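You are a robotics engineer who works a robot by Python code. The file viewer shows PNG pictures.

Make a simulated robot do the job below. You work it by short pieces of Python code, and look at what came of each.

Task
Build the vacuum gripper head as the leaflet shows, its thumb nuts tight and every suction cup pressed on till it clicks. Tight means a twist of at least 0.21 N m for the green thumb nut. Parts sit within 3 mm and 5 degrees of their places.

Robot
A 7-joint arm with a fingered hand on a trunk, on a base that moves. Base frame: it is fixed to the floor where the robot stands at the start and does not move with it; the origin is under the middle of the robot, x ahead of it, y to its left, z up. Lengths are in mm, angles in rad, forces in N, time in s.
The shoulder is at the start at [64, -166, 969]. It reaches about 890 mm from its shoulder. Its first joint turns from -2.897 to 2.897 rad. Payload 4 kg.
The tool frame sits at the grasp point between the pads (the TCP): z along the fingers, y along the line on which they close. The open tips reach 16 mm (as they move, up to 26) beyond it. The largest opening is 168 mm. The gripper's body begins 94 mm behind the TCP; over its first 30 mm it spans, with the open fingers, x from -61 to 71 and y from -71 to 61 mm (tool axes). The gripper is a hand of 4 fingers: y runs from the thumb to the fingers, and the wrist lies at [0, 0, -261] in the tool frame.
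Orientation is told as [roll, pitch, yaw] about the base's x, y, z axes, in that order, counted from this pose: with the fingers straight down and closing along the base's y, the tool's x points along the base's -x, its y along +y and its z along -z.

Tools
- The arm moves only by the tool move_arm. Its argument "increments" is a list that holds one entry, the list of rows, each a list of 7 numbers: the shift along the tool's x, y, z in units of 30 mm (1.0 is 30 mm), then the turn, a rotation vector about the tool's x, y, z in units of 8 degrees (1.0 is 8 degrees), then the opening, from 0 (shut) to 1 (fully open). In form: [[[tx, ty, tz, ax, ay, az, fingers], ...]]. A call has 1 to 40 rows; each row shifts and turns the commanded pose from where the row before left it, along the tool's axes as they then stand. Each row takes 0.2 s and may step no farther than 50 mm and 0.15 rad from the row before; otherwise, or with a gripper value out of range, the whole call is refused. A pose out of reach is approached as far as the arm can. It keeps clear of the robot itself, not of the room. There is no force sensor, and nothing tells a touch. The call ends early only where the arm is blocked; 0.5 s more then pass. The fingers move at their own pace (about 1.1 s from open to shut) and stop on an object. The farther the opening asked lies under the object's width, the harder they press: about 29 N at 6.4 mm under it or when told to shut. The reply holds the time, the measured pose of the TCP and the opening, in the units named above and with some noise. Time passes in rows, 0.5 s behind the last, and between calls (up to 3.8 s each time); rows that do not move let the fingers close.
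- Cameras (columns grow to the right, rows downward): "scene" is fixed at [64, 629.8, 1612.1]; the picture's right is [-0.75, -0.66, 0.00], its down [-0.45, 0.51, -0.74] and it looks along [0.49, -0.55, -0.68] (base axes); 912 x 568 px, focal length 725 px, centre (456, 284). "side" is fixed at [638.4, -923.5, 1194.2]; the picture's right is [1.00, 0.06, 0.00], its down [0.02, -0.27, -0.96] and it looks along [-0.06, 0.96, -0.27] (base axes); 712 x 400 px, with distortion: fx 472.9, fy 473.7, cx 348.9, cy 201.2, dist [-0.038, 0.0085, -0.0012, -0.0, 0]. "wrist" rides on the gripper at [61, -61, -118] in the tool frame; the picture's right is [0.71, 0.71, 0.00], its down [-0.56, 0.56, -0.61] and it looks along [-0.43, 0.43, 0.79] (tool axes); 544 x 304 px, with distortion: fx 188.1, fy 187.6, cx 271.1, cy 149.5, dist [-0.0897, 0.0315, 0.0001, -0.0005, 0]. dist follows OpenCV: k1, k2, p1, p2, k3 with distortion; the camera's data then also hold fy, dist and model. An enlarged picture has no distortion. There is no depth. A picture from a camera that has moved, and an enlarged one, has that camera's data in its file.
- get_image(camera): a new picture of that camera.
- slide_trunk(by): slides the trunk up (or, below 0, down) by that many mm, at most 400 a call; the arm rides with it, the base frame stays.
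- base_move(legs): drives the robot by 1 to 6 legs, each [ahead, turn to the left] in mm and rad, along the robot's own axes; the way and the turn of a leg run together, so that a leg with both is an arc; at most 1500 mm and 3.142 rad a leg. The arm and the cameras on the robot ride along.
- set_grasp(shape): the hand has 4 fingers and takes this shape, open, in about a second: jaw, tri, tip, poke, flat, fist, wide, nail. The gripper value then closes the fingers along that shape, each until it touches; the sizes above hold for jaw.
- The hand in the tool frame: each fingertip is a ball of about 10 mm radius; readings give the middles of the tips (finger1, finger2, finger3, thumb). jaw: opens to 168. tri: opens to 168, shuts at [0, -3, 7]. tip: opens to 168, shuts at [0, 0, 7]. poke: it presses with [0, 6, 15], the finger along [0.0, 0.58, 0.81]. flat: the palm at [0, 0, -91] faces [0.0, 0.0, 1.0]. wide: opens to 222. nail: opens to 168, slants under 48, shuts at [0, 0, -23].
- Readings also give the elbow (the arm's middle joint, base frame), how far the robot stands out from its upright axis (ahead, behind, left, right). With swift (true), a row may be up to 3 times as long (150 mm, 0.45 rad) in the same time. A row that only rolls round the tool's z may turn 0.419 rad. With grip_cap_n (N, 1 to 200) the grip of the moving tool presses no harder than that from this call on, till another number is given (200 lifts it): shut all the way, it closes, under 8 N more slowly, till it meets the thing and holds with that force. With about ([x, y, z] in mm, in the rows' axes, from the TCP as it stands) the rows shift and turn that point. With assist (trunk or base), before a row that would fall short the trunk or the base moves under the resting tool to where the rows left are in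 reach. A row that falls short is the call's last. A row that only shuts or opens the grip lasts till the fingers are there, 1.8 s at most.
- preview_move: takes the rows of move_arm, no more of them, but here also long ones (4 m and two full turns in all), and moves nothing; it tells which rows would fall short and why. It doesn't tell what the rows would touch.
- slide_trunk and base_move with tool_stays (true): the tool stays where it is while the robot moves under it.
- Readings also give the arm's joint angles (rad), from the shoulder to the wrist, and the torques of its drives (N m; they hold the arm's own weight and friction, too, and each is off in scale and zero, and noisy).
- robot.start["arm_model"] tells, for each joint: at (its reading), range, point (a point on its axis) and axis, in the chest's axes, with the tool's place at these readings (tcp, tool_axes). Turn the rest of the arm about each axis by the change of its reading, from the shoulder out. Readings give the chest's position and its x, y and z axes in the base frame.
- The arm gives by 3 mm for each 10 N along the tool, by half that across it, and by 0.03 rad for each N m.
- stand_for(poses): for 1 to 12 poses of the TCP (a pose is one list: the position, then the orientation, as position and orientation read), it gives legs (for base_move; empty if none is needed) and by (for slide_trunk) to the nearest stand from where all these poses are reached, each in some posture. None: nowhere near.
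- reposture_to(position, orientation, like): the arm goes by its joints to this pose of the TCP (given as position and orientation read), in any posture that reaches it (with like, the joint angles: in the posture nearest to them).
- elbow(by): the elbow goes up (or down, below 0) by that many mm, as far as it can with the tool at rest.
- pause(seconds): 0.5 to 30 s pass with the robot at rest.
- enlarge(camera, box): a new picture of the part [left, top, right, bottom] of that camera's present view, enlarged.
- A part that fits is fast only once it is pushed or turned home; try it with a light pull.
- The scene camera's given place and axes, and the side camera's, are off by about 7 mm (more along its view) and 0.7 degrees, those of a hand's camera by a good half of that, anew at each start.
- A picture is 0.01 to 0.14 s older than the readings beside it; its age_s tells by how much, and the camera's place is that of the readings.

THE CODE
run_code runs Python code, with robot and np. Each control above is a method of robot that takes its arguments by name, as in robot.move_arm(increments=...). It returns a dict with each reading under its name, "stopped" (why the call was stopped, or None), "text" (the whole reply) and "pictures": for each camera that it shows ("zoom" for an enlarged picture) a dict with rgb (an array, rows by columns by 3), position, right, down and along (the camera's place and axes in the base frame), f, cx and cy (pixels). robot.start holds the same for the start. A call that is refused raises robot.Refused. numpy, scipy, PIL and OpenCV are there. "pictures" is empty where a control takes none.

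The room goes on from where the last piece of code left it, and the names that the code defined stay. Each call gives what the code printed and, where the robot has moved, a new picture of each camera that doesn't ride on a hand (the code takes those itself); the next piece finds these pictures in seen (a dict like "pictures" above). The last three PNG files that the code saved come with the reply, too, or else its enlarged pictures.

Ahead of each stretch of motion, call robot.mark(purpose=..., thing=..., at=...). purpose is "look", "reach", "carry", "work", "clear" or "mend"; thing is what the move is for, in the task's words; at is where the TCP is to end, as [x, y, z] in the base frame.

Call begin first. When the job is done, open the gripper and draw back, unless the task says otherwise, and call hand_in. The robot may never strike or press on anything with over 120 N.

Request:
begin()

```text
The code runs in /workdir/runs/start0.
clock: 0.0
position: [259.4, -297.4, 1085.2]
orientation: [0.001, 0.0, 0.001]
width: 167.7
shape: jaw
fingertips: [[92.6, -0.2, 7.1], [0.5, 93.2, 7.0], [-92.7, -0.1, 6.3], [0.3, -92.7, 6.8]]
joint angles: [1.546, -0.78, -0.295, 1.868, -0.574, 1.571, -1.763]
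joint torques: [-0.27, 0.02, -4.47, -5.97, -0.06, -0.02, 0.05]
elbow: [37.2, -135.8, 1307.2]
trunk travel left (down, up): [-533.0, 57.0]
robot x, y, heading: [-1.6, -1.1, -0.001]
stands out: [364.0, 255.0, 267.0, 403.0]
chest position: [-0.3, 0.5, 1048.3]
chest axes: [[1.0, 0.0, 0.0], [0.0, 1.0, 0.0001], [0.0, -0.0001, 1.0]]
at 0 s; pictures: scene, side
```

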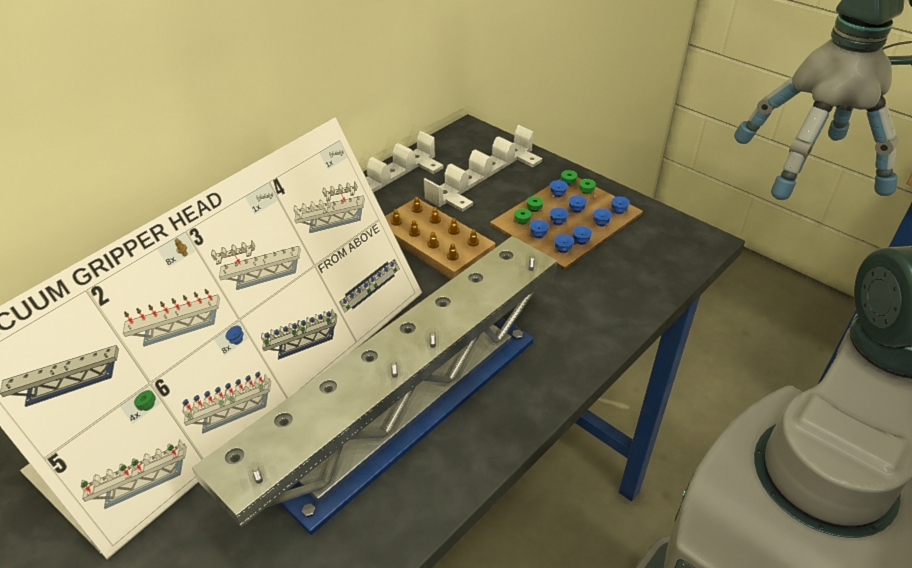

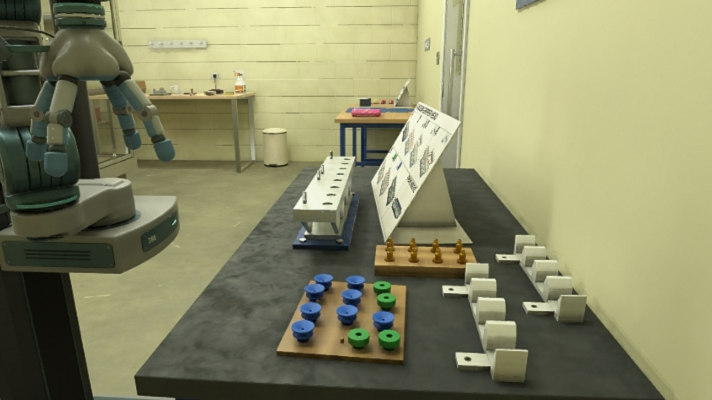

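```python
print(robot.start.keys())
print(robot.start['arm_model'])
for k,v in robot.start['pictures'].items():
    print(k,{a:b for a,b in v.items() if a!='rgb'})
from PIL import Image
def save(p,name,scale=1):
    im=Image.fromarray(p['rgb'])
    if scale!=1: im=im.resize((int(im.width*scale),int(im.height*scale)),Image.LANCZOS)
    im.save(name)
r=robot.enlarge(camera='scene',box=[0,110,430,560]);print(r['text'],r['pictures']['zoom']['rgb'].shape)
r=robot.enlarge(camera='scene',box=[90,220,260,380])
r=robot.enlarge(camera='scene',box=[190,130,400,320])
```

```text
dict_keys(['stopped', 'text', 'clock', 'position', 'orientation', 'width', 'shape', 'fingertips', 'joint angles', 'joint torques', 'elbow', 'trunk travel left (down, up)', 'robot x, y, heading', 'stands out', 'chest position', 'chest axes', 'pictures', 'arm_model'])
{'at': [1.54706, -0.78086, -0.29566, 1.86698, -0.57369, 1.57027, -1.76331], 'range': [[-2.86234, 2.86234], [-2.35619, 2.35619], [-1.46608, 2.05949], [0.03491, 2.56563], [-1.46608, 1.46608], [-2.00713, 2.00713], [-3.00197, 3.00197]], 'point': [[60.0, 0.0, -159.7], [64.0, -165.9, -79.7], [64.0, -165.9, 0.1], [33.7, -136.7, 261.4], [186.1, -283.4, 297.3], [259.6, -297.7, 297.2], [259.6, -297.7, 227.2]], 'axis': [[0.0, -0.0001, -1.0], [0.0, -0.0001, -1.0], [0.6934, 0.7206, -0.0001], [0.6934, 0.7206, -0.0001], [-0.0004, 0.0003, -1.0], [0.1914, 0.9815, 0.0002], [0.0001, 0.0002, -1.0]], 'slides': [False, False, False, False, False, False, False], 'tcp': [259.7, -297.7, 36.5], 'tool_axes': [[-1.0, 0.0001, -0.0001], [0.0001, 1.0, 0.0002], [0.0001, 0.0002, -1.0]]}
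scene {'position': array([  64. ,  629.8, 1612.1]), 'right': array([-0.7518, -0.6594,  0.    ]), 'down': array([-0.4452,  0.5076, -0.7377]), 'along': array([ 0.4864, -0.5546, -0.6752]), 'f': 724.9, 'cx': 456.0, 'cy': 284.0, 'age_s': 0.097}
wrist {'position': array([ 199.2, -359.9, 1203.3]), 'right': array([-7.062e-01,  7.081e-01,  4.000e-04]), 'down': array([0.5591, 0.5572, 0.614 ]), 'along': array([ 0.4345,  0.4338, -0.7893]), 'f': 188.1, 'cx': 271.1, 'cy': 149.5, 'fy': 187.6, 'dist': array([-0.0897,  0.0315,  0.0001, -0.0005,  0.    ]), 'model': 'radial', 'age_s': 0.098}
side {'position': array([ 638.4, -923.5, 1194.2]), 'right': array([0.9981, 0.0616, 0.    ]), 'down': array([ 0.0168, -0.2721, -0.9621]), 'along': array([-0.0593,  0.9603, -0.2727]), 'f': 472.9, 'cx': 348.9, 'cy': 201.2, 'fy': 473.7, 'dist': array([-0.038 ,  0.0085, -0.0012, -0.    ,  0.    ]), 'model': 'radial', 'age_s': 0.094}
1.26 times; it has an f, cx and cy of its own (568, 912, 3)
at 0 s; pictures: 002_zoom.png, 003_zoom.png, 004_zoom.png
```

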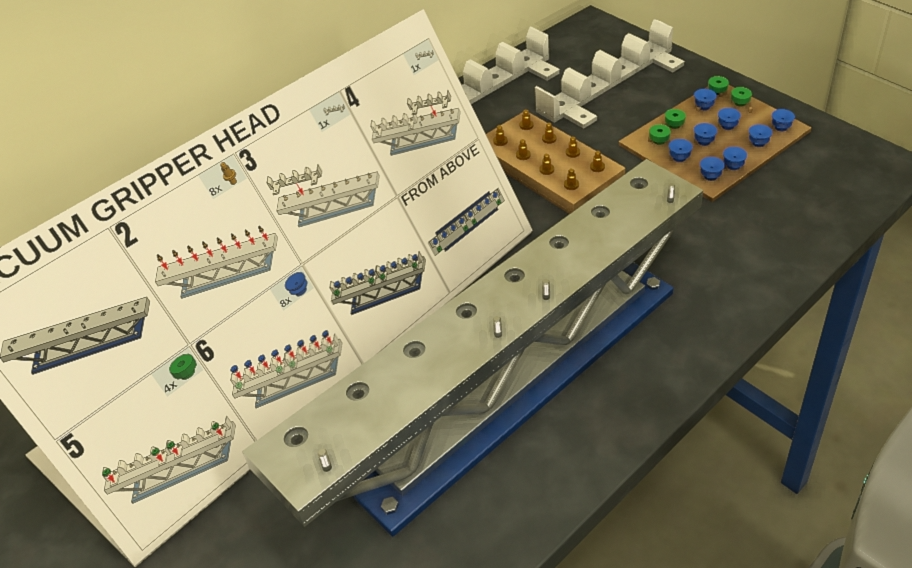

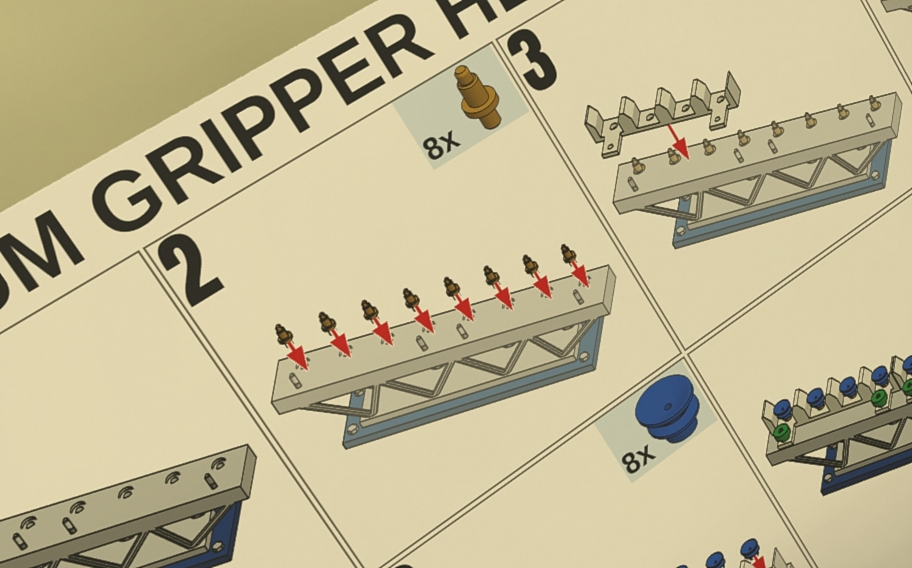

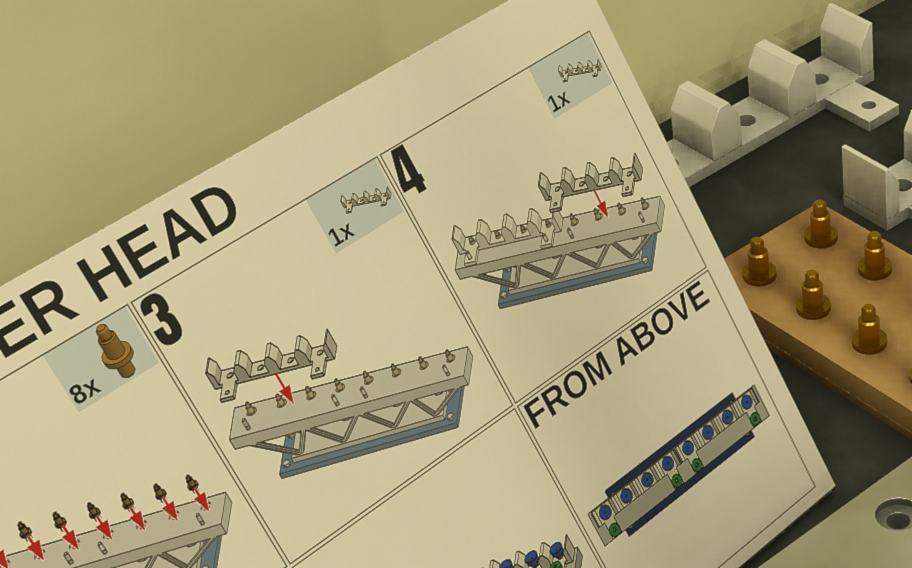

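```python
r=robot.enlarge(camera='scene',box=[50,380,210,520])
r=robot.enlarge(camera='scene',box=[160,310,310,440])
r=robot.enlarge(camera='scene',box=[255,250,405,365])
```

```text
at 0 s; pictures: 005_zoom.png, 006_zoom.png, 007_zoom.png
```

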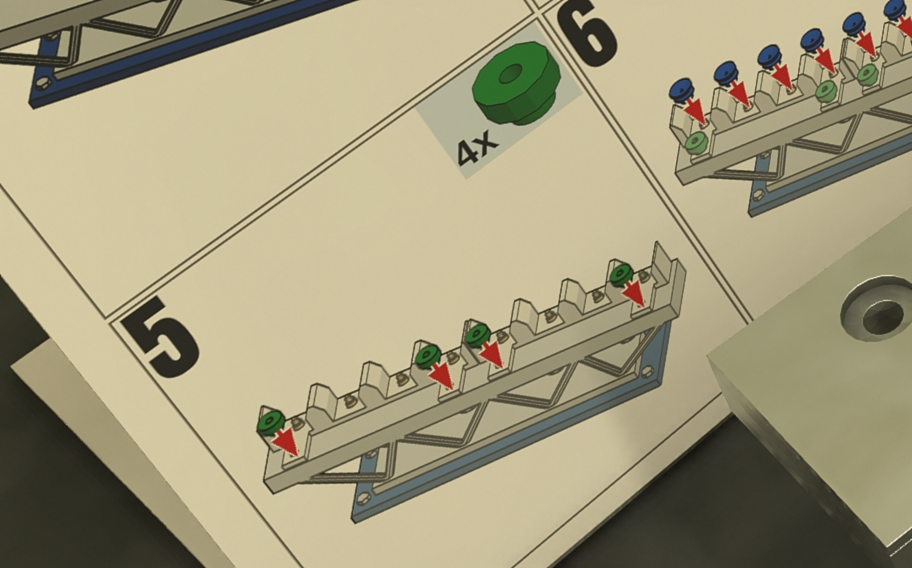

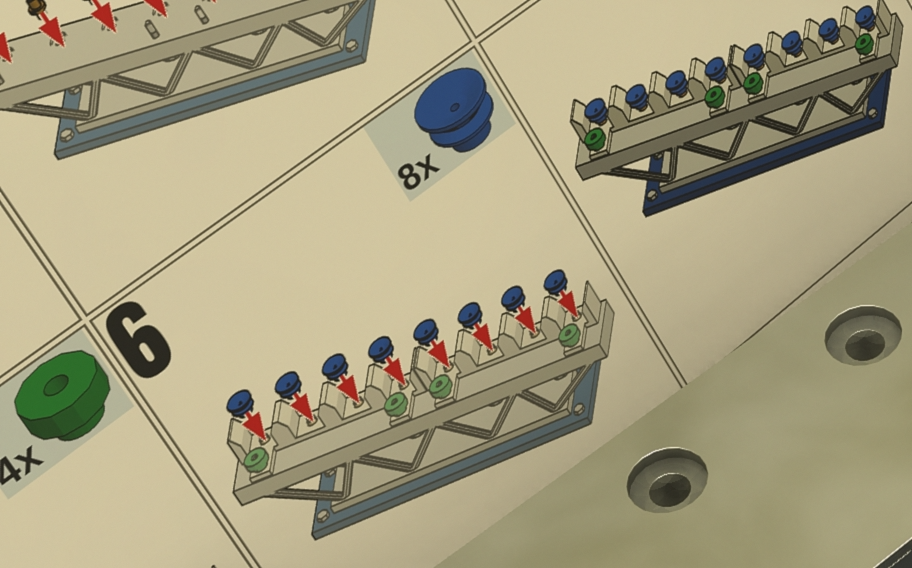

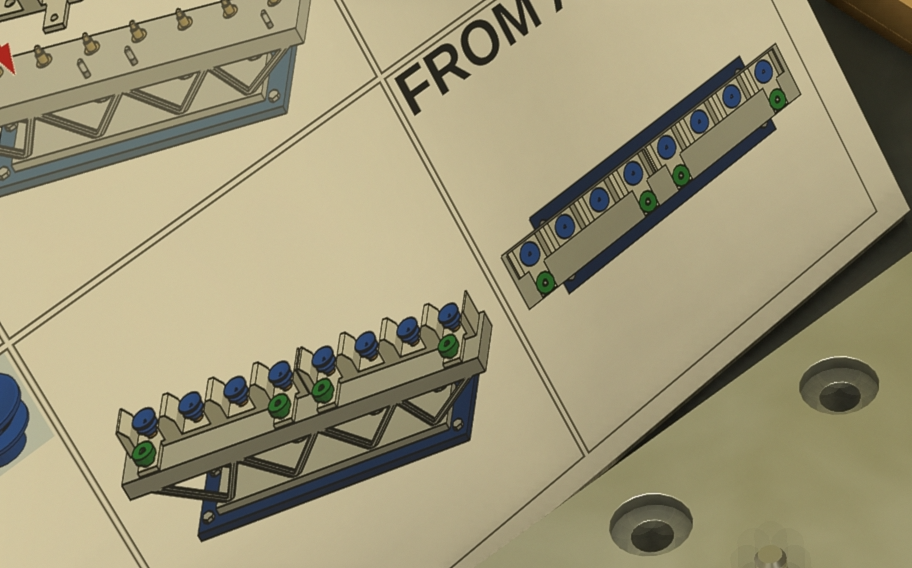

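```python
r=robot.enlarge(camera='scene',box=[380,185,510,285])
r=robot.enlarge(camera='scene',box=[485,165,650,275])
r=robot.enlarge(camera='scene',box=[360,110,550,220])
```

```text
at 0 s; pictures: 008_zoom.png, 009_zoom.png, 010_zoom.png
```

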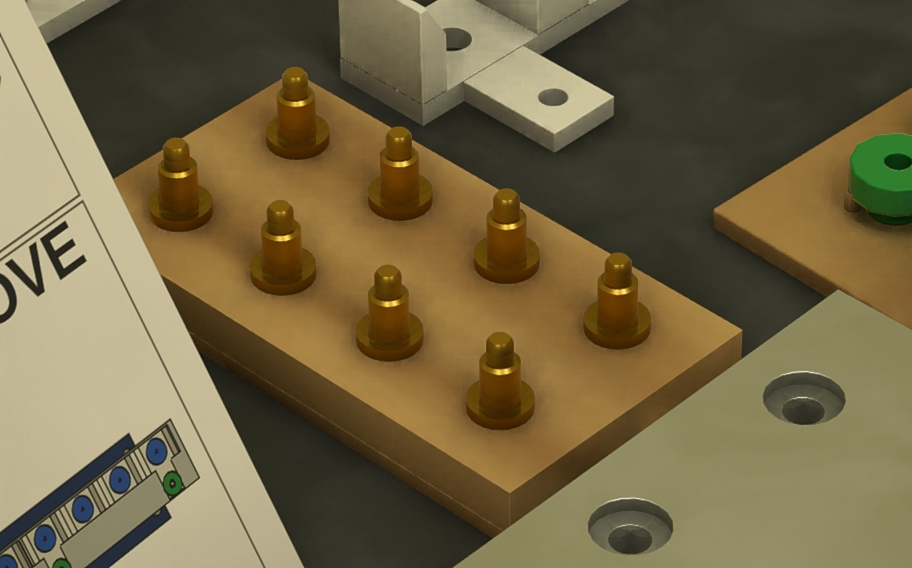

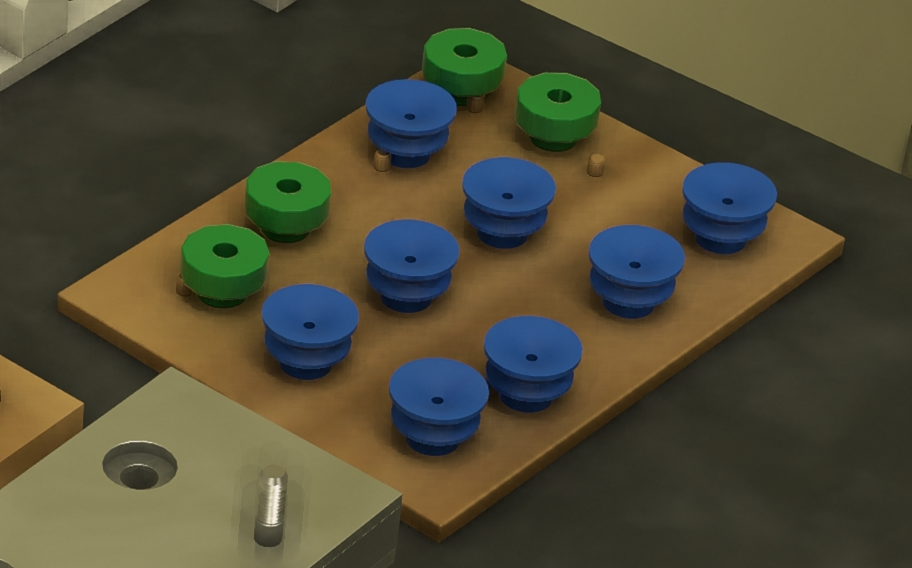

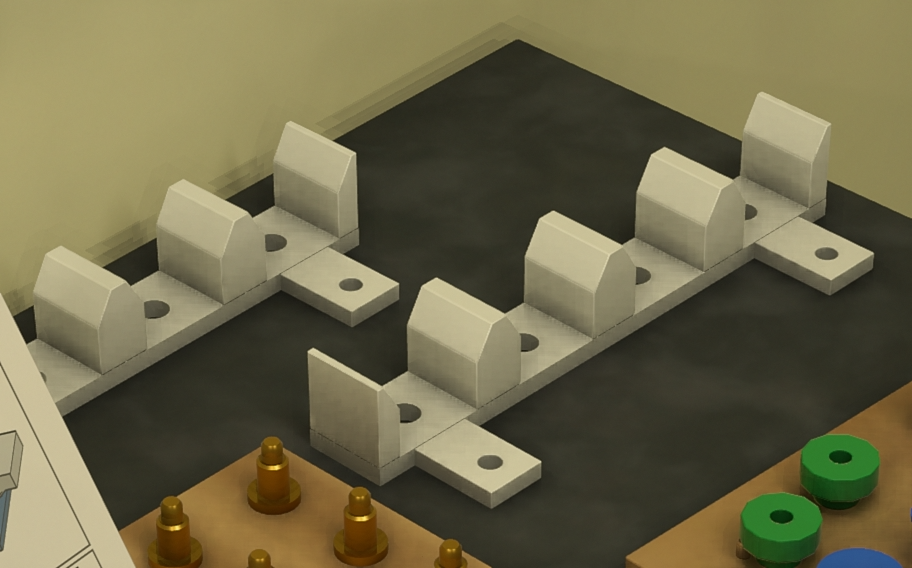

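```python
r=robot.enlarge(camera='side',box=[270,265,420,370])
r=robot.enlarge(camera='side',box=[365,220,485,290])
r=robot.enlarge(camera='side',box=[425,225,600,390])
```

```text
at 0 s; pictures: 011_zoom.png, 012_zoom.png, 013_zoom.png
```

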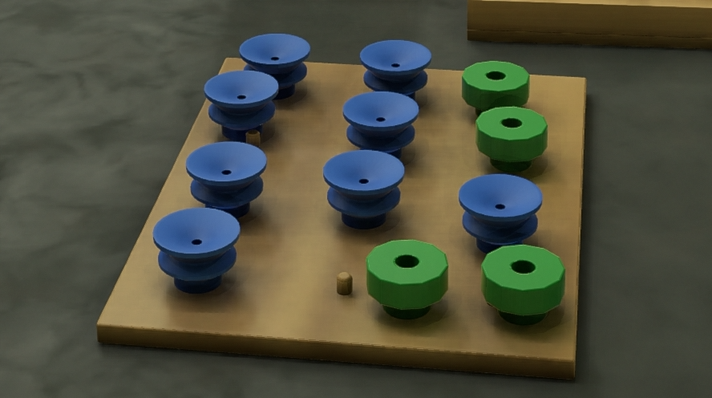

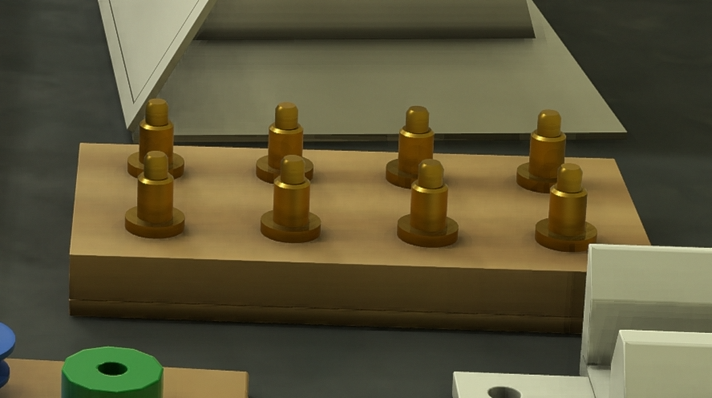

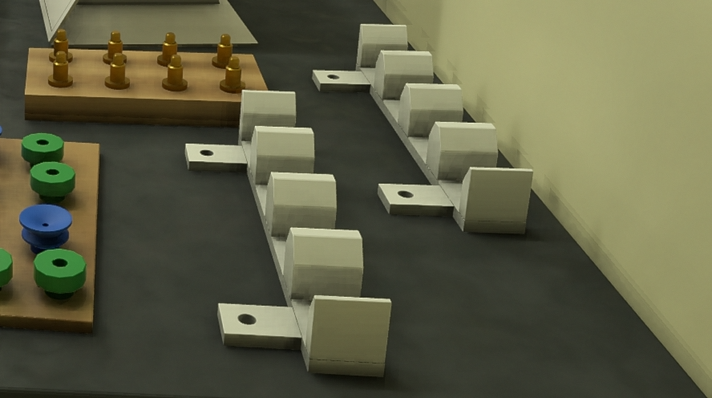

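```python
r=robot.enlarge(camera='side',box=[270,140,390,255])
r=robot.enlarge(camera='scene',box=[185,380,385,540])
r=robot.enlarge(camera='scene',box=[350,230,570,385])
```

```text
at 0 s; pictures: 014_zoom.png, 015_zoom.png, 016_zoom.png
```

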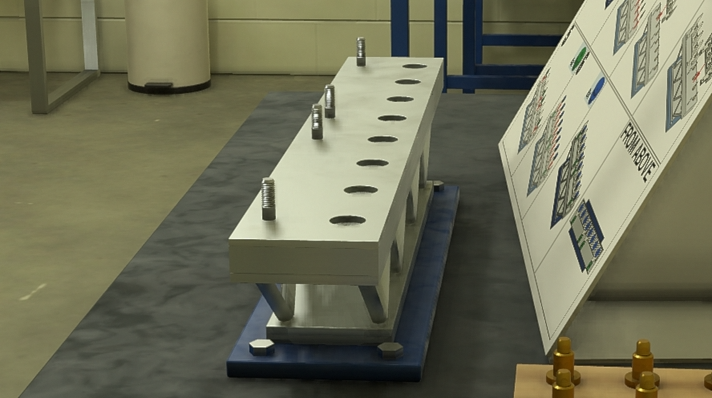

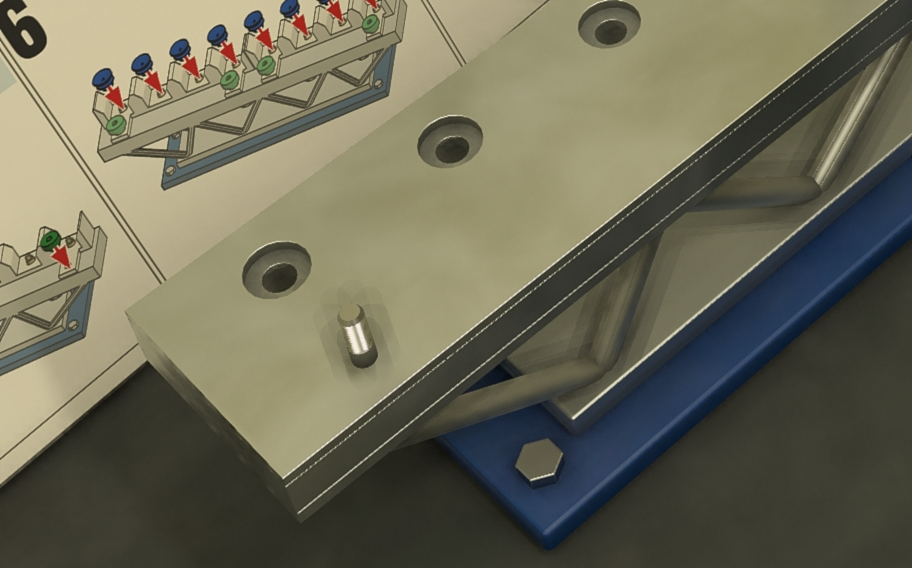

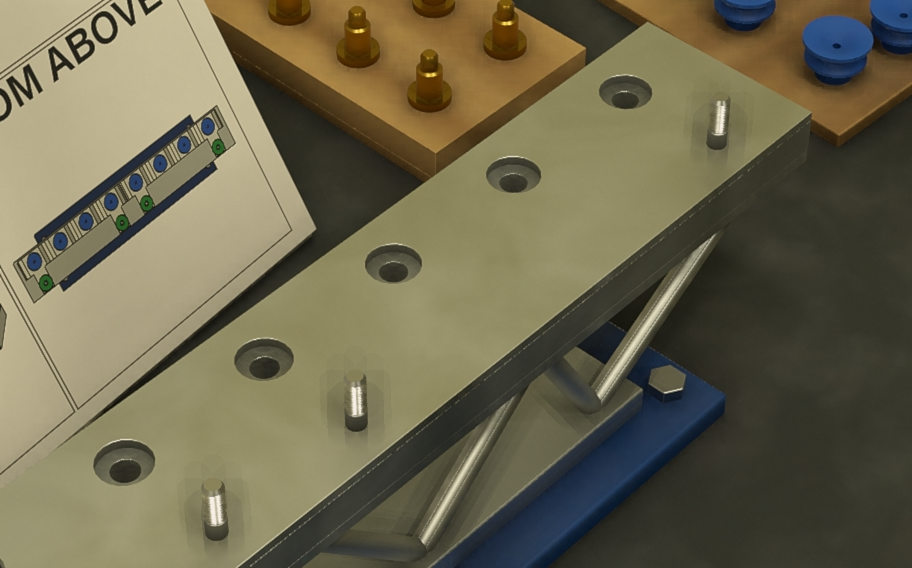

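```python
import cv2, pickle, os
from scipy.spatial.transform import Rotation as Rot
from scipy.optimize import least_squares
np.set_printoptions(precision=2,suppress=True,linewidth=160)
def zoom(cam,box):
    return robot.enlarge(camera=cam,box=[int(b) for b in box])['pictures']['zoom']
def meta(p): return {a:b for a,b in p.items() if a!='rgb'}
Z={}
Z['sc_stems']=zoom('scene',[380,185,510,285]);print(meta(Z['sc_stems']))
Z['si_stems']=zoom('side',[365,220,485,290]);print(meta(Z['si_stems']))
Z['wr']=robot.get_image(camera='wrist')['pictures']['wrist']
save(Z['wr'],'w.png',2)
print(os.listdir('.'))
```

```text
{'position': array([  64. ,  629.8, 1612.1]), 'right': array([-0.75, -0.66,  0.  ]), 'down': array([-0.45,  0.51, -0.74]), 'along': array([ 0.49, -0.55, -0.68]), 'f': 4117.2, 'cx': 518.5, 'cy': 562.3, 'age_s': 0.097}
{'position': array([ 638.4, -923.5, 1194.2]), 'right': array([1.  , 0.06, 0.  ]), 'down': array([ 0.02, -0.27, -0.96]), 'along': array([-0.06,  0.96, -0.27]), 'f': 2671.8, 'cx': -75.9, 'cy': -105.9, 'age_s': 0.094}
['now.json', '.link', '.new', '.mark', 'w.png', '.shown', 'printed.txt', 'pics']
at 0 s; pictures: w.png
```

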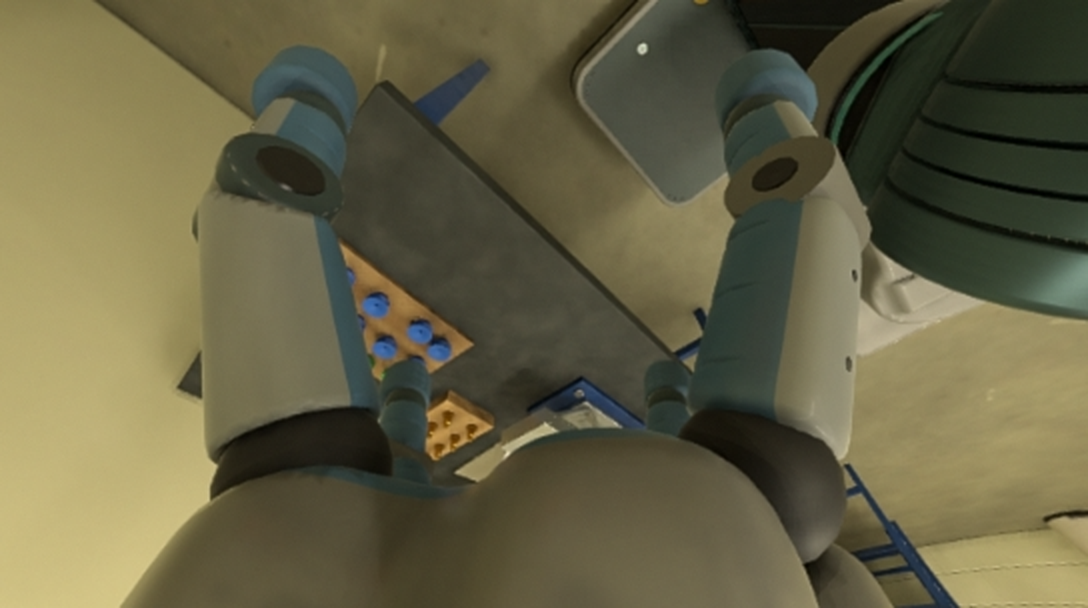

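```python
Z['sc_cups']=zoom('scene',[485,165,650,275])
Z['sc_bars']=zoom('scene',[360,110,550,220])
Z['si_cups']=zoom('side',[270,265,420,370])
Z['si_bars']=zoom('side',[425,225,600,390])
Z['si_beam']=zoom('side',[270,140,390,255])
Z['sc_beamL']=zoom('scene',[185,380,385,540])
Z['sc_beamR']=zoom('scene',[350,230,570,385])
def nrm(k,u,v):
    p=Z[k] if isinstance(k,str) else k
    return np.array([(u-p['cx'])/p['f'],(v-p['cy'])/p['f']])
def camof(p):
    R=np.array([p['right'],p['down'],p['along']],float)
    U,S,Vt=np.linalg.svd(R); R=U@Vt
    return np.array(p['position'],float),R
CAM0={'scene':camof(robot.start['pictures']['scene']),'side':camof(robot.start['pictures']['side'])}
def tri(obs):
    A=np.zeros((3,3));b=np.zeros(3);L=[]
    for (C,R),n in obs:
        d=R.T@np.array([n[0],n[1],1]);d/=np.linalg.norm(d)
        M=np.eye(3)-np.outer(d,d);A+=M;b+=M@C;L.append((M,C))
    X=np.linalg.solve(A,b)
    return X,max(np.linalg.norm(M@(X-C)) for M,C in L)
P={}
for i,(a,b) in enumerate(zip([(617,259),(506,195),(398,133),(294,74),(499,339),(387,271),(279,207),(175,145)],[(155,154),(291,158),(430,162),(569,167),(157,101),(286,105),(416,109),(549,113)])):
    P['stem%d'%i]=(nrm('sc_stems',*a),nrm('si_stems',*b))
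for i,(a,b) in enumerate(zip([(437,400),(531,357),(635,265),(727,201),(309,325),(410,259),(507,196),(409,117)],[(275,58),(241,97),(226,172),(196,242),(395,65),(380,119),(364,181),(500,207)])):
    P['cup%d'%i]=(nrm('sc_cups',*a),nrm('si_cups',*b))
for i,(a,b) in enumerate(zip([(225,250),(288,186),(465,50),(559,95)],[(495,75),(511,123),(522,267),(406,261)])):
    P['nut%d'%i]=(nrm('sc_cups',*a),nrm('si_cups',*b))
P['trayA']=(nrm('sc_cups',844,239),nrm('si_cups',98,324))
P['trayB']=(nrm('sc_cups',441,526),nrm('si_cups',226,58))
P['trayC']=(nrm('sc_cups',58,295),nrm('si_cups',586,78))
P['blockA']=(nrm('sc_stems',742,330),nrm('si_stems',70,255))
P['blockB']=(nrm('sc_stems',510,492),nrm('si_stems',80,144))
P['ear1a']=(nrm('sc_bars',490,462),nrm('si_bars',206,153))
P['ear1b']=(nrm('sc_bars',826,253),nrm('si_bars',247,319))
P['ear2b']=(nrm('sc_bars',351,285),nrm('si_bars',405,194))
P['beamFR']=(nrm('sc_beamR',811,115),nrm('si_beam',229,239))
P['beamBR']=(nrm('sc_beamR',650,23),nrm('si_beam',378,242))
P['beamFL']=(nrm('sc_beamL',286,479),nrm('si_beam',347,57))
P['beamBL']=(nrm('sc_beamL',125,313),nrm('si_beam',444,58))
for i,(k,a,b) in enumerate([('sc_beamR',(625,91),(347,220)),('sc_beamR',(513,174),(361,189)),('sc_beamR',(393,263),(373,162)),('sc_beamR',(264,359),(383,139)),('sc_beamR',(124,462),(392,118)),('sc_beamL',(609,23),(400,99)),('sc_beamL',(450,141),(408,82)),('sc_beamL',(277,269),(414,66))]):
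    P['hole%d'%i]=(nrm(k,*a),nrm('si_beam',*b))
for i,(k,a,b) in enumerate([('sc_beamR',(721,99),(268,179)),('sc_beamR',(355,380),(317,105)),('sc_beamR',(212,487),(330,86)),('sc_beamL',(350,313),(361,38))]):
    P['stud%d'%i]=(nrm(k,*a),nrm('si_beam',*b))
P['bolt']=(nrm('sc_beamR',667,378),nrm('si_beam',261,344))
for k,(a,b) in P.items():
    X,e=tri([(CAM0['scene'],a),(CAM0['side'],b)]);print(k,X,round(e,1))
```

```text
stem0 [663.07 -95.85 871.06] 0.6
stem1 [707.45 -97.41 871.23] 0.8
stem2 [752.31 -98.97 871.36] 1.0
stem3 [ 796.91 -100.47  871.23] 1.1
stem4 [664.71 -45.85 871.17] 0.8
stem5 [709.27 -47.54 871.36] 0.7
stem6 [753.71 -48.9  871.36] 0.7
stem7 [798.57 -50.53 871.34] 1.0
cup0 [ 549.14 -194.77  846.7 ] 1.1
cup1 [ 538.9  -233.59  846.5 ] 1.1
cup2 [ 541.1  -298.52  846.3 ] 1.6
cup3 [ 537.27 -350.42  846.2 ] 1.6
cup4 [ 603.52 -199.11  846.86] 1.1
cup5 [ 599.61 -250.9   846.74] 1.3
cup6 [ 595.92 -302.81  846.47] 1.7
cup7 [ 648.85 -319.47  846.47] 1.6
nut0 [ 647.89 -211.24  849.07] 1.2
nut1 [ 654.18 -255.17  848.74] 1.3
nut2 [ 656.24 -364.44  848.78] 1.6
nut3 [ 614.86 -362.9   848.72] 1.7
trayA [ 505.65 -379.21  829.45] 2.2
trayB [ 521.97 -161.24  830.15] 1.0
trayC [ 689.88 -174.    830.54] 1.6
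blockA [ 635.35 -120.21  844.73] 1.0
blockB [638.41 -20.82 845.05] 0.6
ear1a [ 765.41 -185.45  831.28] 1.2
ear1b [ 757.69 -386.24  831.23] 2.0
ear2b [ 887.4  -239.92  831.78] 1.7
beamFR [477.46 -61.39 931.43] 0.4
beamBR [560.59 -64.79 932.04] 0.8
beamFL [487.43 485.44 934.6 ] 1.8
beamBL [571.67 484.25 934.42] 0.7
hole0 [539.9  -23.34 932.77] 0.1
hole1 [541.36  43.92 933.21] 0.0
hole2 [542.72 110.91 933.57] 0.1
hole3 [543.92 177.59 933.49] 0.4
hole4 [545.2  244.4  933.76] 0.7
hole5 [546.39 311.12 934.14] 1.1
hole6 [547.92 377.74 934.23] 1.1
hole7 [548.66 444.27 935.  ] 1.4
stud0 [493.91 -21.71 955.79] 0.4
stud1 [497.82 179.54 956.4 ] 0.1
stud2 [499.59 245.98 956.63] 0.6
stud3 [503.42 445.62 958.18] 1.2
bolt [481.25  16.74 840.53] 0.2
at 0 s; pictures: 024_zoom.png, 025_zoom.png, 026_zoom.png
```

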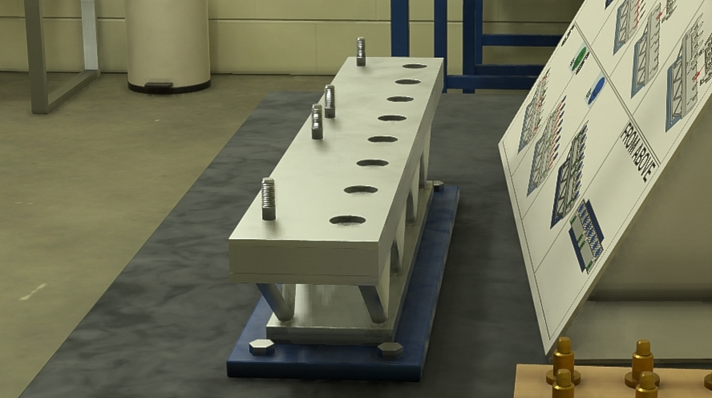

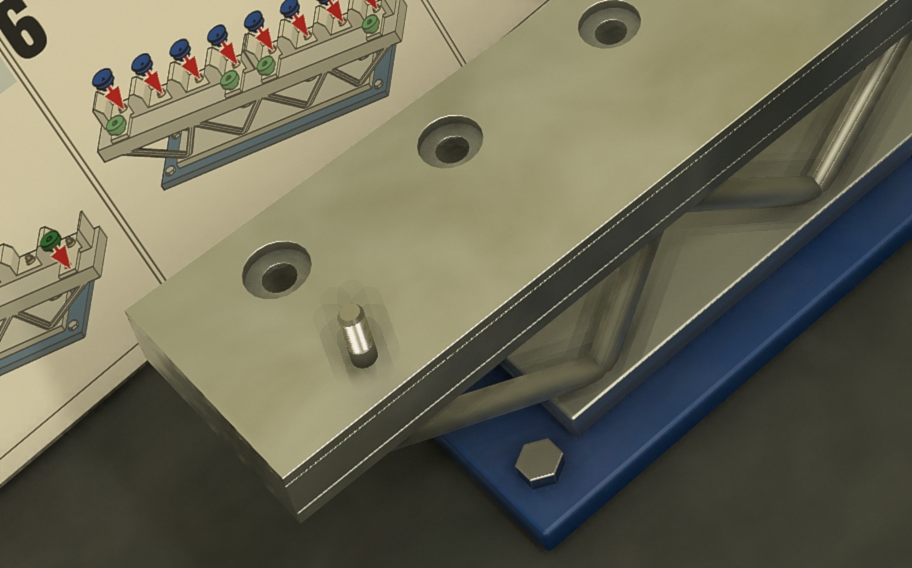

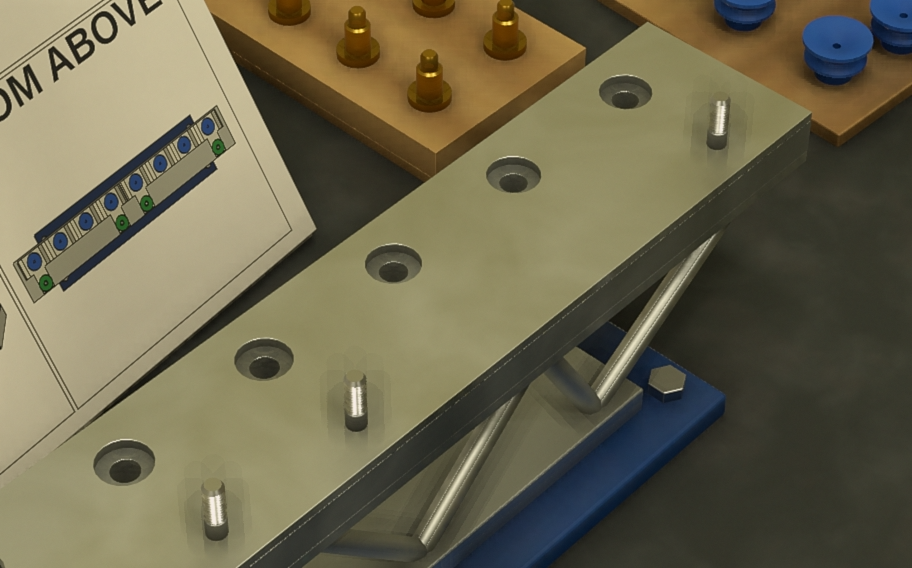

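```python
Z['sc_hand0']=zoom('scene',[700,20,912,215])
Z['si_hand0']=zoom('side',[0,10,200,190])
Z['si_leaf']=zoom('side',[340,90,520,260])
```

```text
at 0 s; pictures: 027_zoom.png, 028_zoom.png, 029_zoom.png
```

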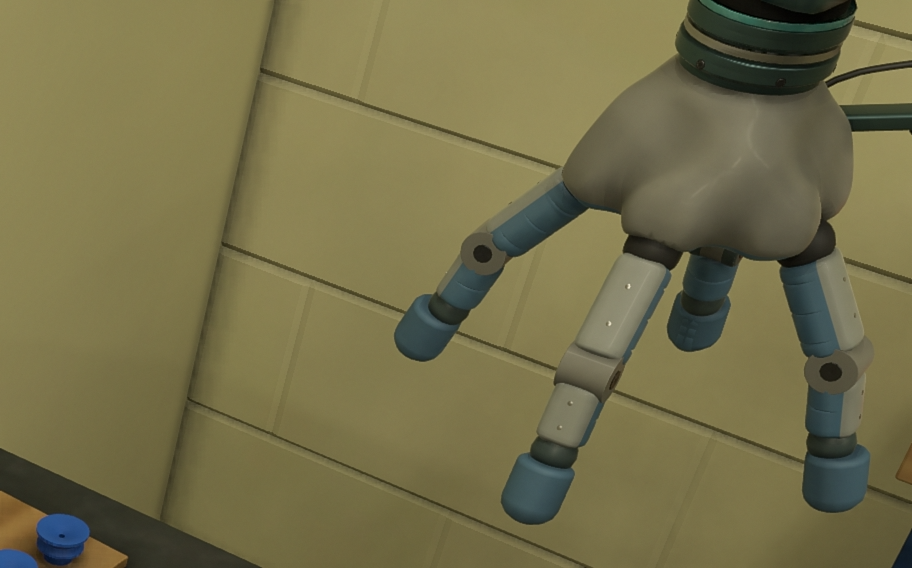

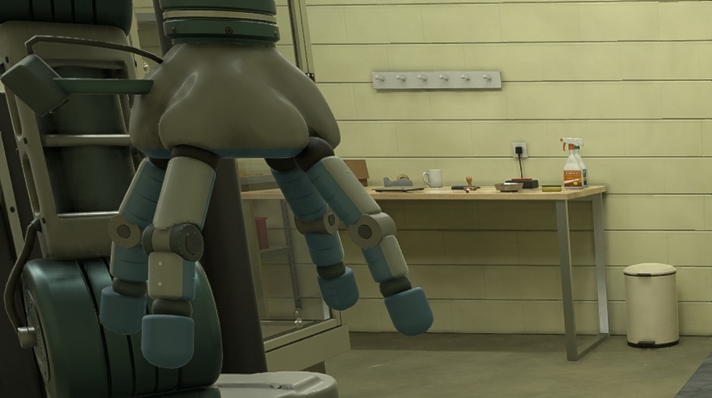

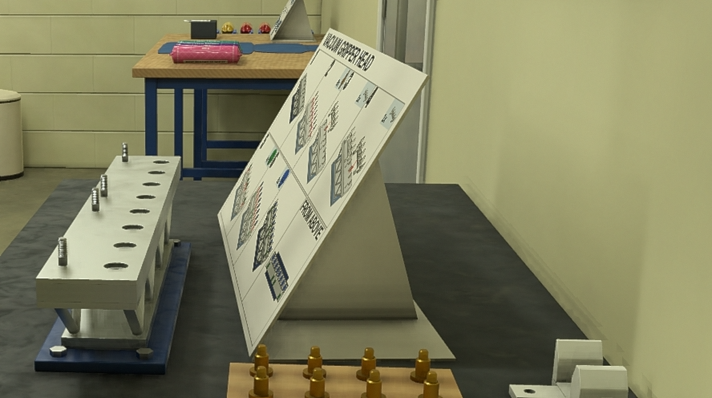

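```python
S0=robot.start['pictures']
def T2(a,b): return tri([(CAM0['scene'],a),(CAM0['side'],b)])
def onz(cam,n,z):
    C,R=cam; d=R.T@np.array([n[0],n[1],1]); return C+d*(z-C[2])/d[2]
print('leaf top near',T2(nrm(S0['scene'],335,117),nrm('si_leaf',427,75)))
print('leaf bot near',T2(nrm(S0['scene'],421,294),nrm('si_leaf',250,357)))
print('leaf bot far',T2(nrm(S0['scene'],107,558),nrm('si_leaf',218,215)))
print('table back right',onz(CAM0['scene'],nrm('sc_bars',518,39),822),'front right',onz(CAM0['scene'],nrm(S0['scene'],745,243),822), onz(CAM0['scene'],nrm(S0['scene'],418,567),822))
print('wall foot',onz(CAM0['side'],nrm('si_bars',711,345),822))
# bars
for nm,a,b in [('b1 near end top front',(830,124),(313,297)),('b1 near end top back',(762,93),(391,299)),('b1 far end top front',(383,387),(242,91)),('b1 far end top back',(310,349),(295,93)),('b2 near top front',(356,153),(470,168)),('b2 near top back',(290,122),(532,170))]:
    print(nm,T2(nrm('sc_bars',*a),nrm('si_bars',*b)))
for nm,a,b,t in [('f3',(422,338),(410,312),(-92.7,0,7)),('f2',(531,497),(340,290),(0,93,7)),('f1',(835,484),(122,313),(92.7,0,7)),('th',(694,327),(168,341),(0,-93,7))]:
    print(nm,T2(nrm('sc_hand0',*a),nrm('si_hand0',*b)),np.array([259.4,-297.4,1085.2])+np.array([-t[0],t[1],-t[2]]))
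for poses in ([[540,445,950,0,0,0]],[[800,-100,860,0,0,0]],[[935,-140,850,0,0,0]],[[500,445,950,0,0,0],[540,445,1050,0,0,0],[935,-140,850,0,0,0],[935,-140,950,0,0,0],[540,-350,840,0,0,0],[660,-365,840,0,0,0],[500,-22,950,0,0,0]]):
    print(robot.stand_for(poses=poses)['text'])
```

```text
leaf top near (array([ 804.58,   47.8 , 1088.36]), np.float64(0.03842301969583107))
leaf bot near (array([656.46,  39.34, 827.75]), np.float64(1.033782158278127))
leaf bot far (array([619.44, 592.64, 831.35]), np.float64(0.9313498977102793))
table back right [ 974.26 -447.28  822.  ] front right [ 328.25 -425.64  822.  ] [352.76 365.77 822.  ]
wall foot [1007.9  -379.07  822.  ]
b1 near end top front (array([ 782.65, -418.54,  867.21]), np.float64(1.7168630977219392))
b1 near end top back (array([ 819.93, -420.  ,  867.76]), np.float64(2.8084580682939433))
b1 far end top front (array([ 793.48, -156.96,  867.64]), np.float64(1.1112896206470888))
b1 far end top back (array([ 831.36, -157.69,  867.31]), np.float64(1.191491756020581))
b2 near top front (array([ 913.25, -272.32,  868.11]), np.float64(1.7351601251331867))
b2 near top back (array([ 950.6 , -272.71,  867.95]), np.float64(1.9227311743380942))
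f3 (array([ 344.72, -296.45, 1083.94]), np.float64(0.007571464308690438)) [ 352.1 -297.4 1078.2]
f2 (array([ 251.93, -205.18, 1083.37]), np.float64(0.3541187739491277)) [ 259.4 -204.4 1078.2]
f1 (array([ 157.22, -302.06, 1082.58]), np.float64(0.5656187348684091)) [ 166.7 -297.4 1078.2]
th (array([ 251.21, -392.79, 1083.43]), np.float64(0.20928489505494347)) [ 259.4 -390.4 1078.2]
legs: [[0.0, 1.107], [335.4, 0.0], [0.0, -1.107]]
by: 0.0
legs: [[150.0, 0.0], [0.0, 1.047]]
by: 0.0
legs: [[375.0, 0.0], [0.0, 0.262]]
by: -200.0
legs: None
by: None
at 0 s; pictures: scene, side
```

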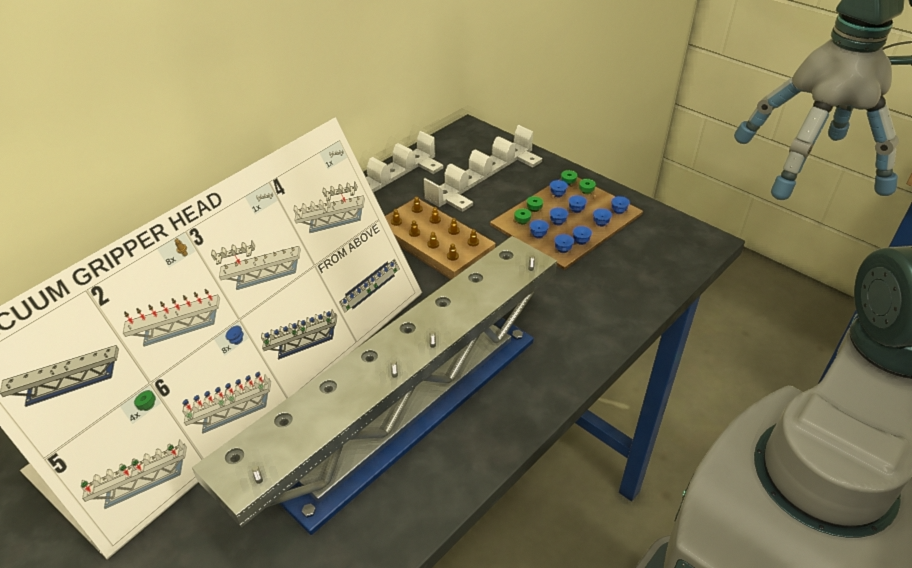

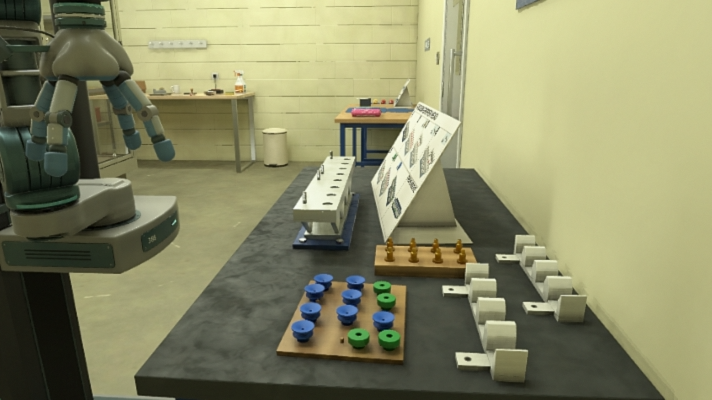

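```python
Z['sc_rob']=zoom('scene',[540,230,912,568])
Z['si_rob']=zoom('side',[0,130,300,400])
AM=robot.start['arm_model']
q0=np.array(AM['at']);PT=np.array(AM['point']);AX=np.array(AM['axis']);AX/=np.linalg.norm(AX,axis=1)[:,None]
QR=np.array(AM['range'])
def fk(q,full=False):
    R=np.eye(3);t=np.zeros(3);pts=[]
    for i in range(7):
        pts.append(R@PT[i]+t)
        Ri=Rot.from_rotvec(AX[i]*(q[i]-q0[i])).as_matrix()
        ti=PT[i]-Ri@PT[i]
        t=R@ti+t;R=R@Ri
    p=R@np.array(AM['tcp'])+t;Rt=R@np.array(AM['tool_axes']).T
    return (p,Rt,pts) if full else (p,Rt)
RT0=np.diag([-1.,1,-1])
def Rof(o): return Rot.from_euler('xyz',o).as_matrix()@RT0
def rpy(R): return Rot.from_matrix(R@RT0.T).as_euler('xyz')
print(fk(np.zeros(7),True))
def prev(p0,R0,p1,R1):
    d=R0.T@(np.array(p1)-p0)/30; w=Rot.from_matrix(R0.T@R1).as_rotvec()/np.radians(8)
    return robot.preview_move(increments=[[list(d)+list(w)+[0.5]]])['text']
p0=np.array([259.4,-297.4,1085.2])
for t in ([540,445,950],[540,245,950],[660,-96,860],[710,-96,860],[800,-100,860],[540,-20,950]):
    print(t,prev(p0,RT0,t,RT0))
```

```text
(array([225.99,   0.04, 809.4 ]), array([[-0., -1.,  0.],
       [ 1., -0.,  0.],
       [-0.,  0.,  1.]]), [array([  60. ,    0. , -159.7]), array([225.96,   0.07, -79.72]), array([225.96,   0.07,   0.08]), array([261.86,   0.11, 262.3 ]), array([225.86,   0.1 , 473.82]), array([225.93,   0.13, 548.7 ]), array([225.94,   0.12, 618.7 ])])
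[540, 445, 950] every row is in reach
fingertips at the last pose, as now bent (base frame): [[447.0, 445.0, 943.0], [540.0, 538.0, 943.0], [633.0, 445.0, 943.0], [540.0, 352.0, 943.0]]
[540, 245, 950] every row is in reach
fingertips at the last pose, as now bent (base frame): [[447.0, 245.0, 943.0], [540.0, 338.0, 943.0], [633.0, 245.0, 943.0], [540.0, 152.0, 943.0]]
[660, -96, 860] every row is in reach
fingertips at the last pose, as now bent (base frame): [[567.0, -96.0, 853.0], [660.0, -3.0, 853.0], [753.0, -96.0, 853.0], [660.0, -189.0, 853.0]]
[710, -96, 860] every row is in reach
fingertips at the last pose, as now bent (base frame): [[617.0, -96.0, 853.0], [710.0, -3.0, 853.0], [803.0, -96.0, 853.0], [710.0, -189.0, 853.0]]
[800, -100, 860] would fall short: row 1 (row 1: the arm can't take that pose from this posture; short by 42.0 mm and 0.0 rad; no clear posture reaches the last pose from here; it does with the base 100.0 mm ahead and 0.0 to the left; it does with the tool turned by [0.0, -0.262, 0.0] rad about the base axes; with assist the robot looks for a place from which the rows are in reach)
fingertips at the last pose, as now bent (base frame): [[707.0, -100.0, 853.0], [800.0, -7.0, 853.0], [893.0, -100.0, 853.0], [800.0, -193.0, 853.0]]
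[540, -20, 950] every row is in reach
fingertips at the last pose, as now bent (base frame): [[447.0, -20.0, 943.0], [540.0, 73.0, 943.0], [633.0, -20.0, 943.0], [540.0, -113.0, 943.0]]
at 0 s; pictures: scene, side, 035_zoom.png, 036_zoom.png
```

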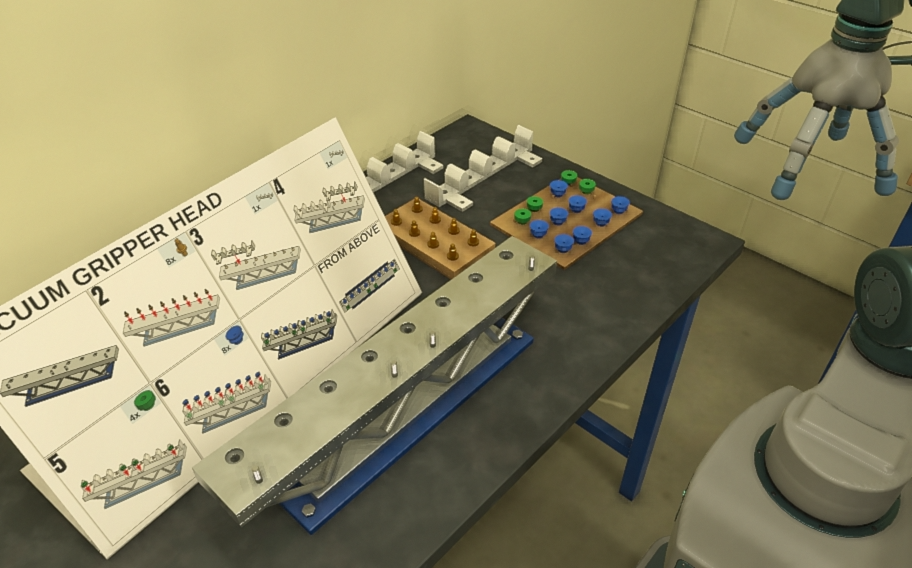

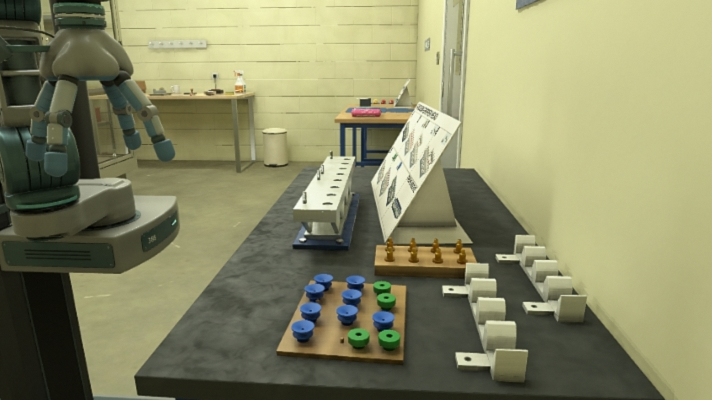

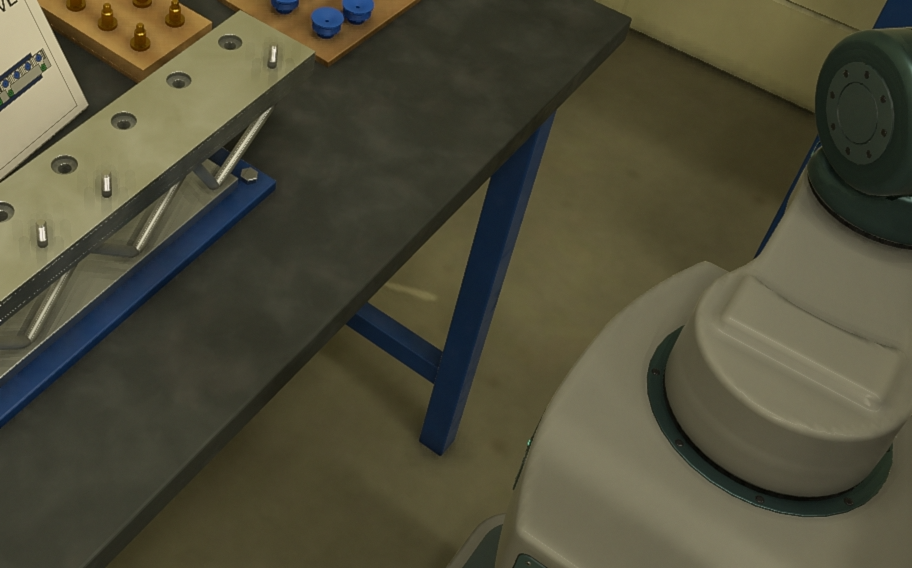

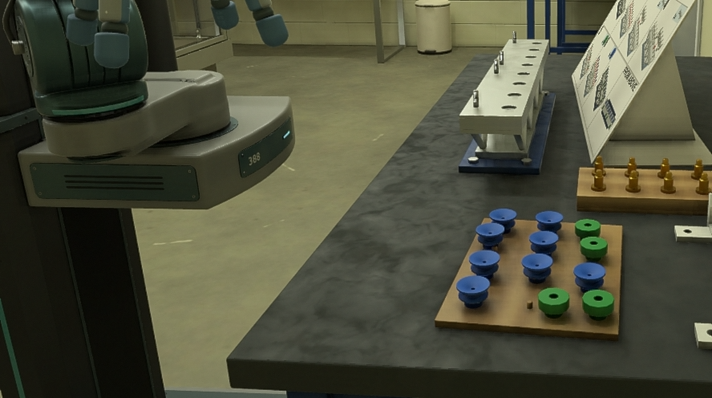

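```python
print('led',T2(nrm('sc_rob',529,442),nrm('si_rob',287,134)))
c,e=T2(nrm('sc_rob',706,262),nrm('si_rob',211,163));print('corner top',c,e)
def ony(cam,n,y):
    C,R=cam; d=R.T@np.array([n[0],n[1],1]); return C+d*(y-C[1])/d[1]
print('corner bottom',ony(CAM0['side'],nrm('si_rob',211,208),c[1]), ony(CAM0['side'],nrm('si_rob',30,207),c[1]),ony(CAM0['side'],nrm('si_rob',20,152),c[1]))
print('column',ony(CAM0['side'],nrm('si_rob',132,210),-90),ony(CAM0['side'],nrm('si_rob',132,210),90))
print('leg',onz(CAM0['scene'],nrm('sc_rob',440,455),0))
print('table corner',T2(nrm('sc_rob',631,19),nrm('si_rob',227,358)),T2(nrm('sc_rob',627,35),nrm('si_rob',230,388)))
print('base',onz(CAM0['scene'],nrm('sc_rob',470,530),250))
Z['si_car']=zoom('side',[60,170,200,290])
```

```text
led (array([167.07,  97.71, 846.04]), np.float64(1.8954413555466216))
corner top [ 144.57 -108.57  875.18] 8.134758595027222
corner bottom [ 144.72 -108.57  809.17] [-111.93 -108.57  803.44] [-108.84 -108.57  883.46]
column [ 19.45 -90.   794.17] [-114.22   90.    707.78]
leg [ 372.85 -381.77    0.  ]
table corner (array([ 333.02, -431.45,  819.65]), np.float64(2.105171204932463)) (array([ 334.27, -437.64,  793.73]), np.float64(3.2706019024125674))
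base [ 245.9  -161.92  250.  ]
at 0 s; pictures: 044_zoom.png
```

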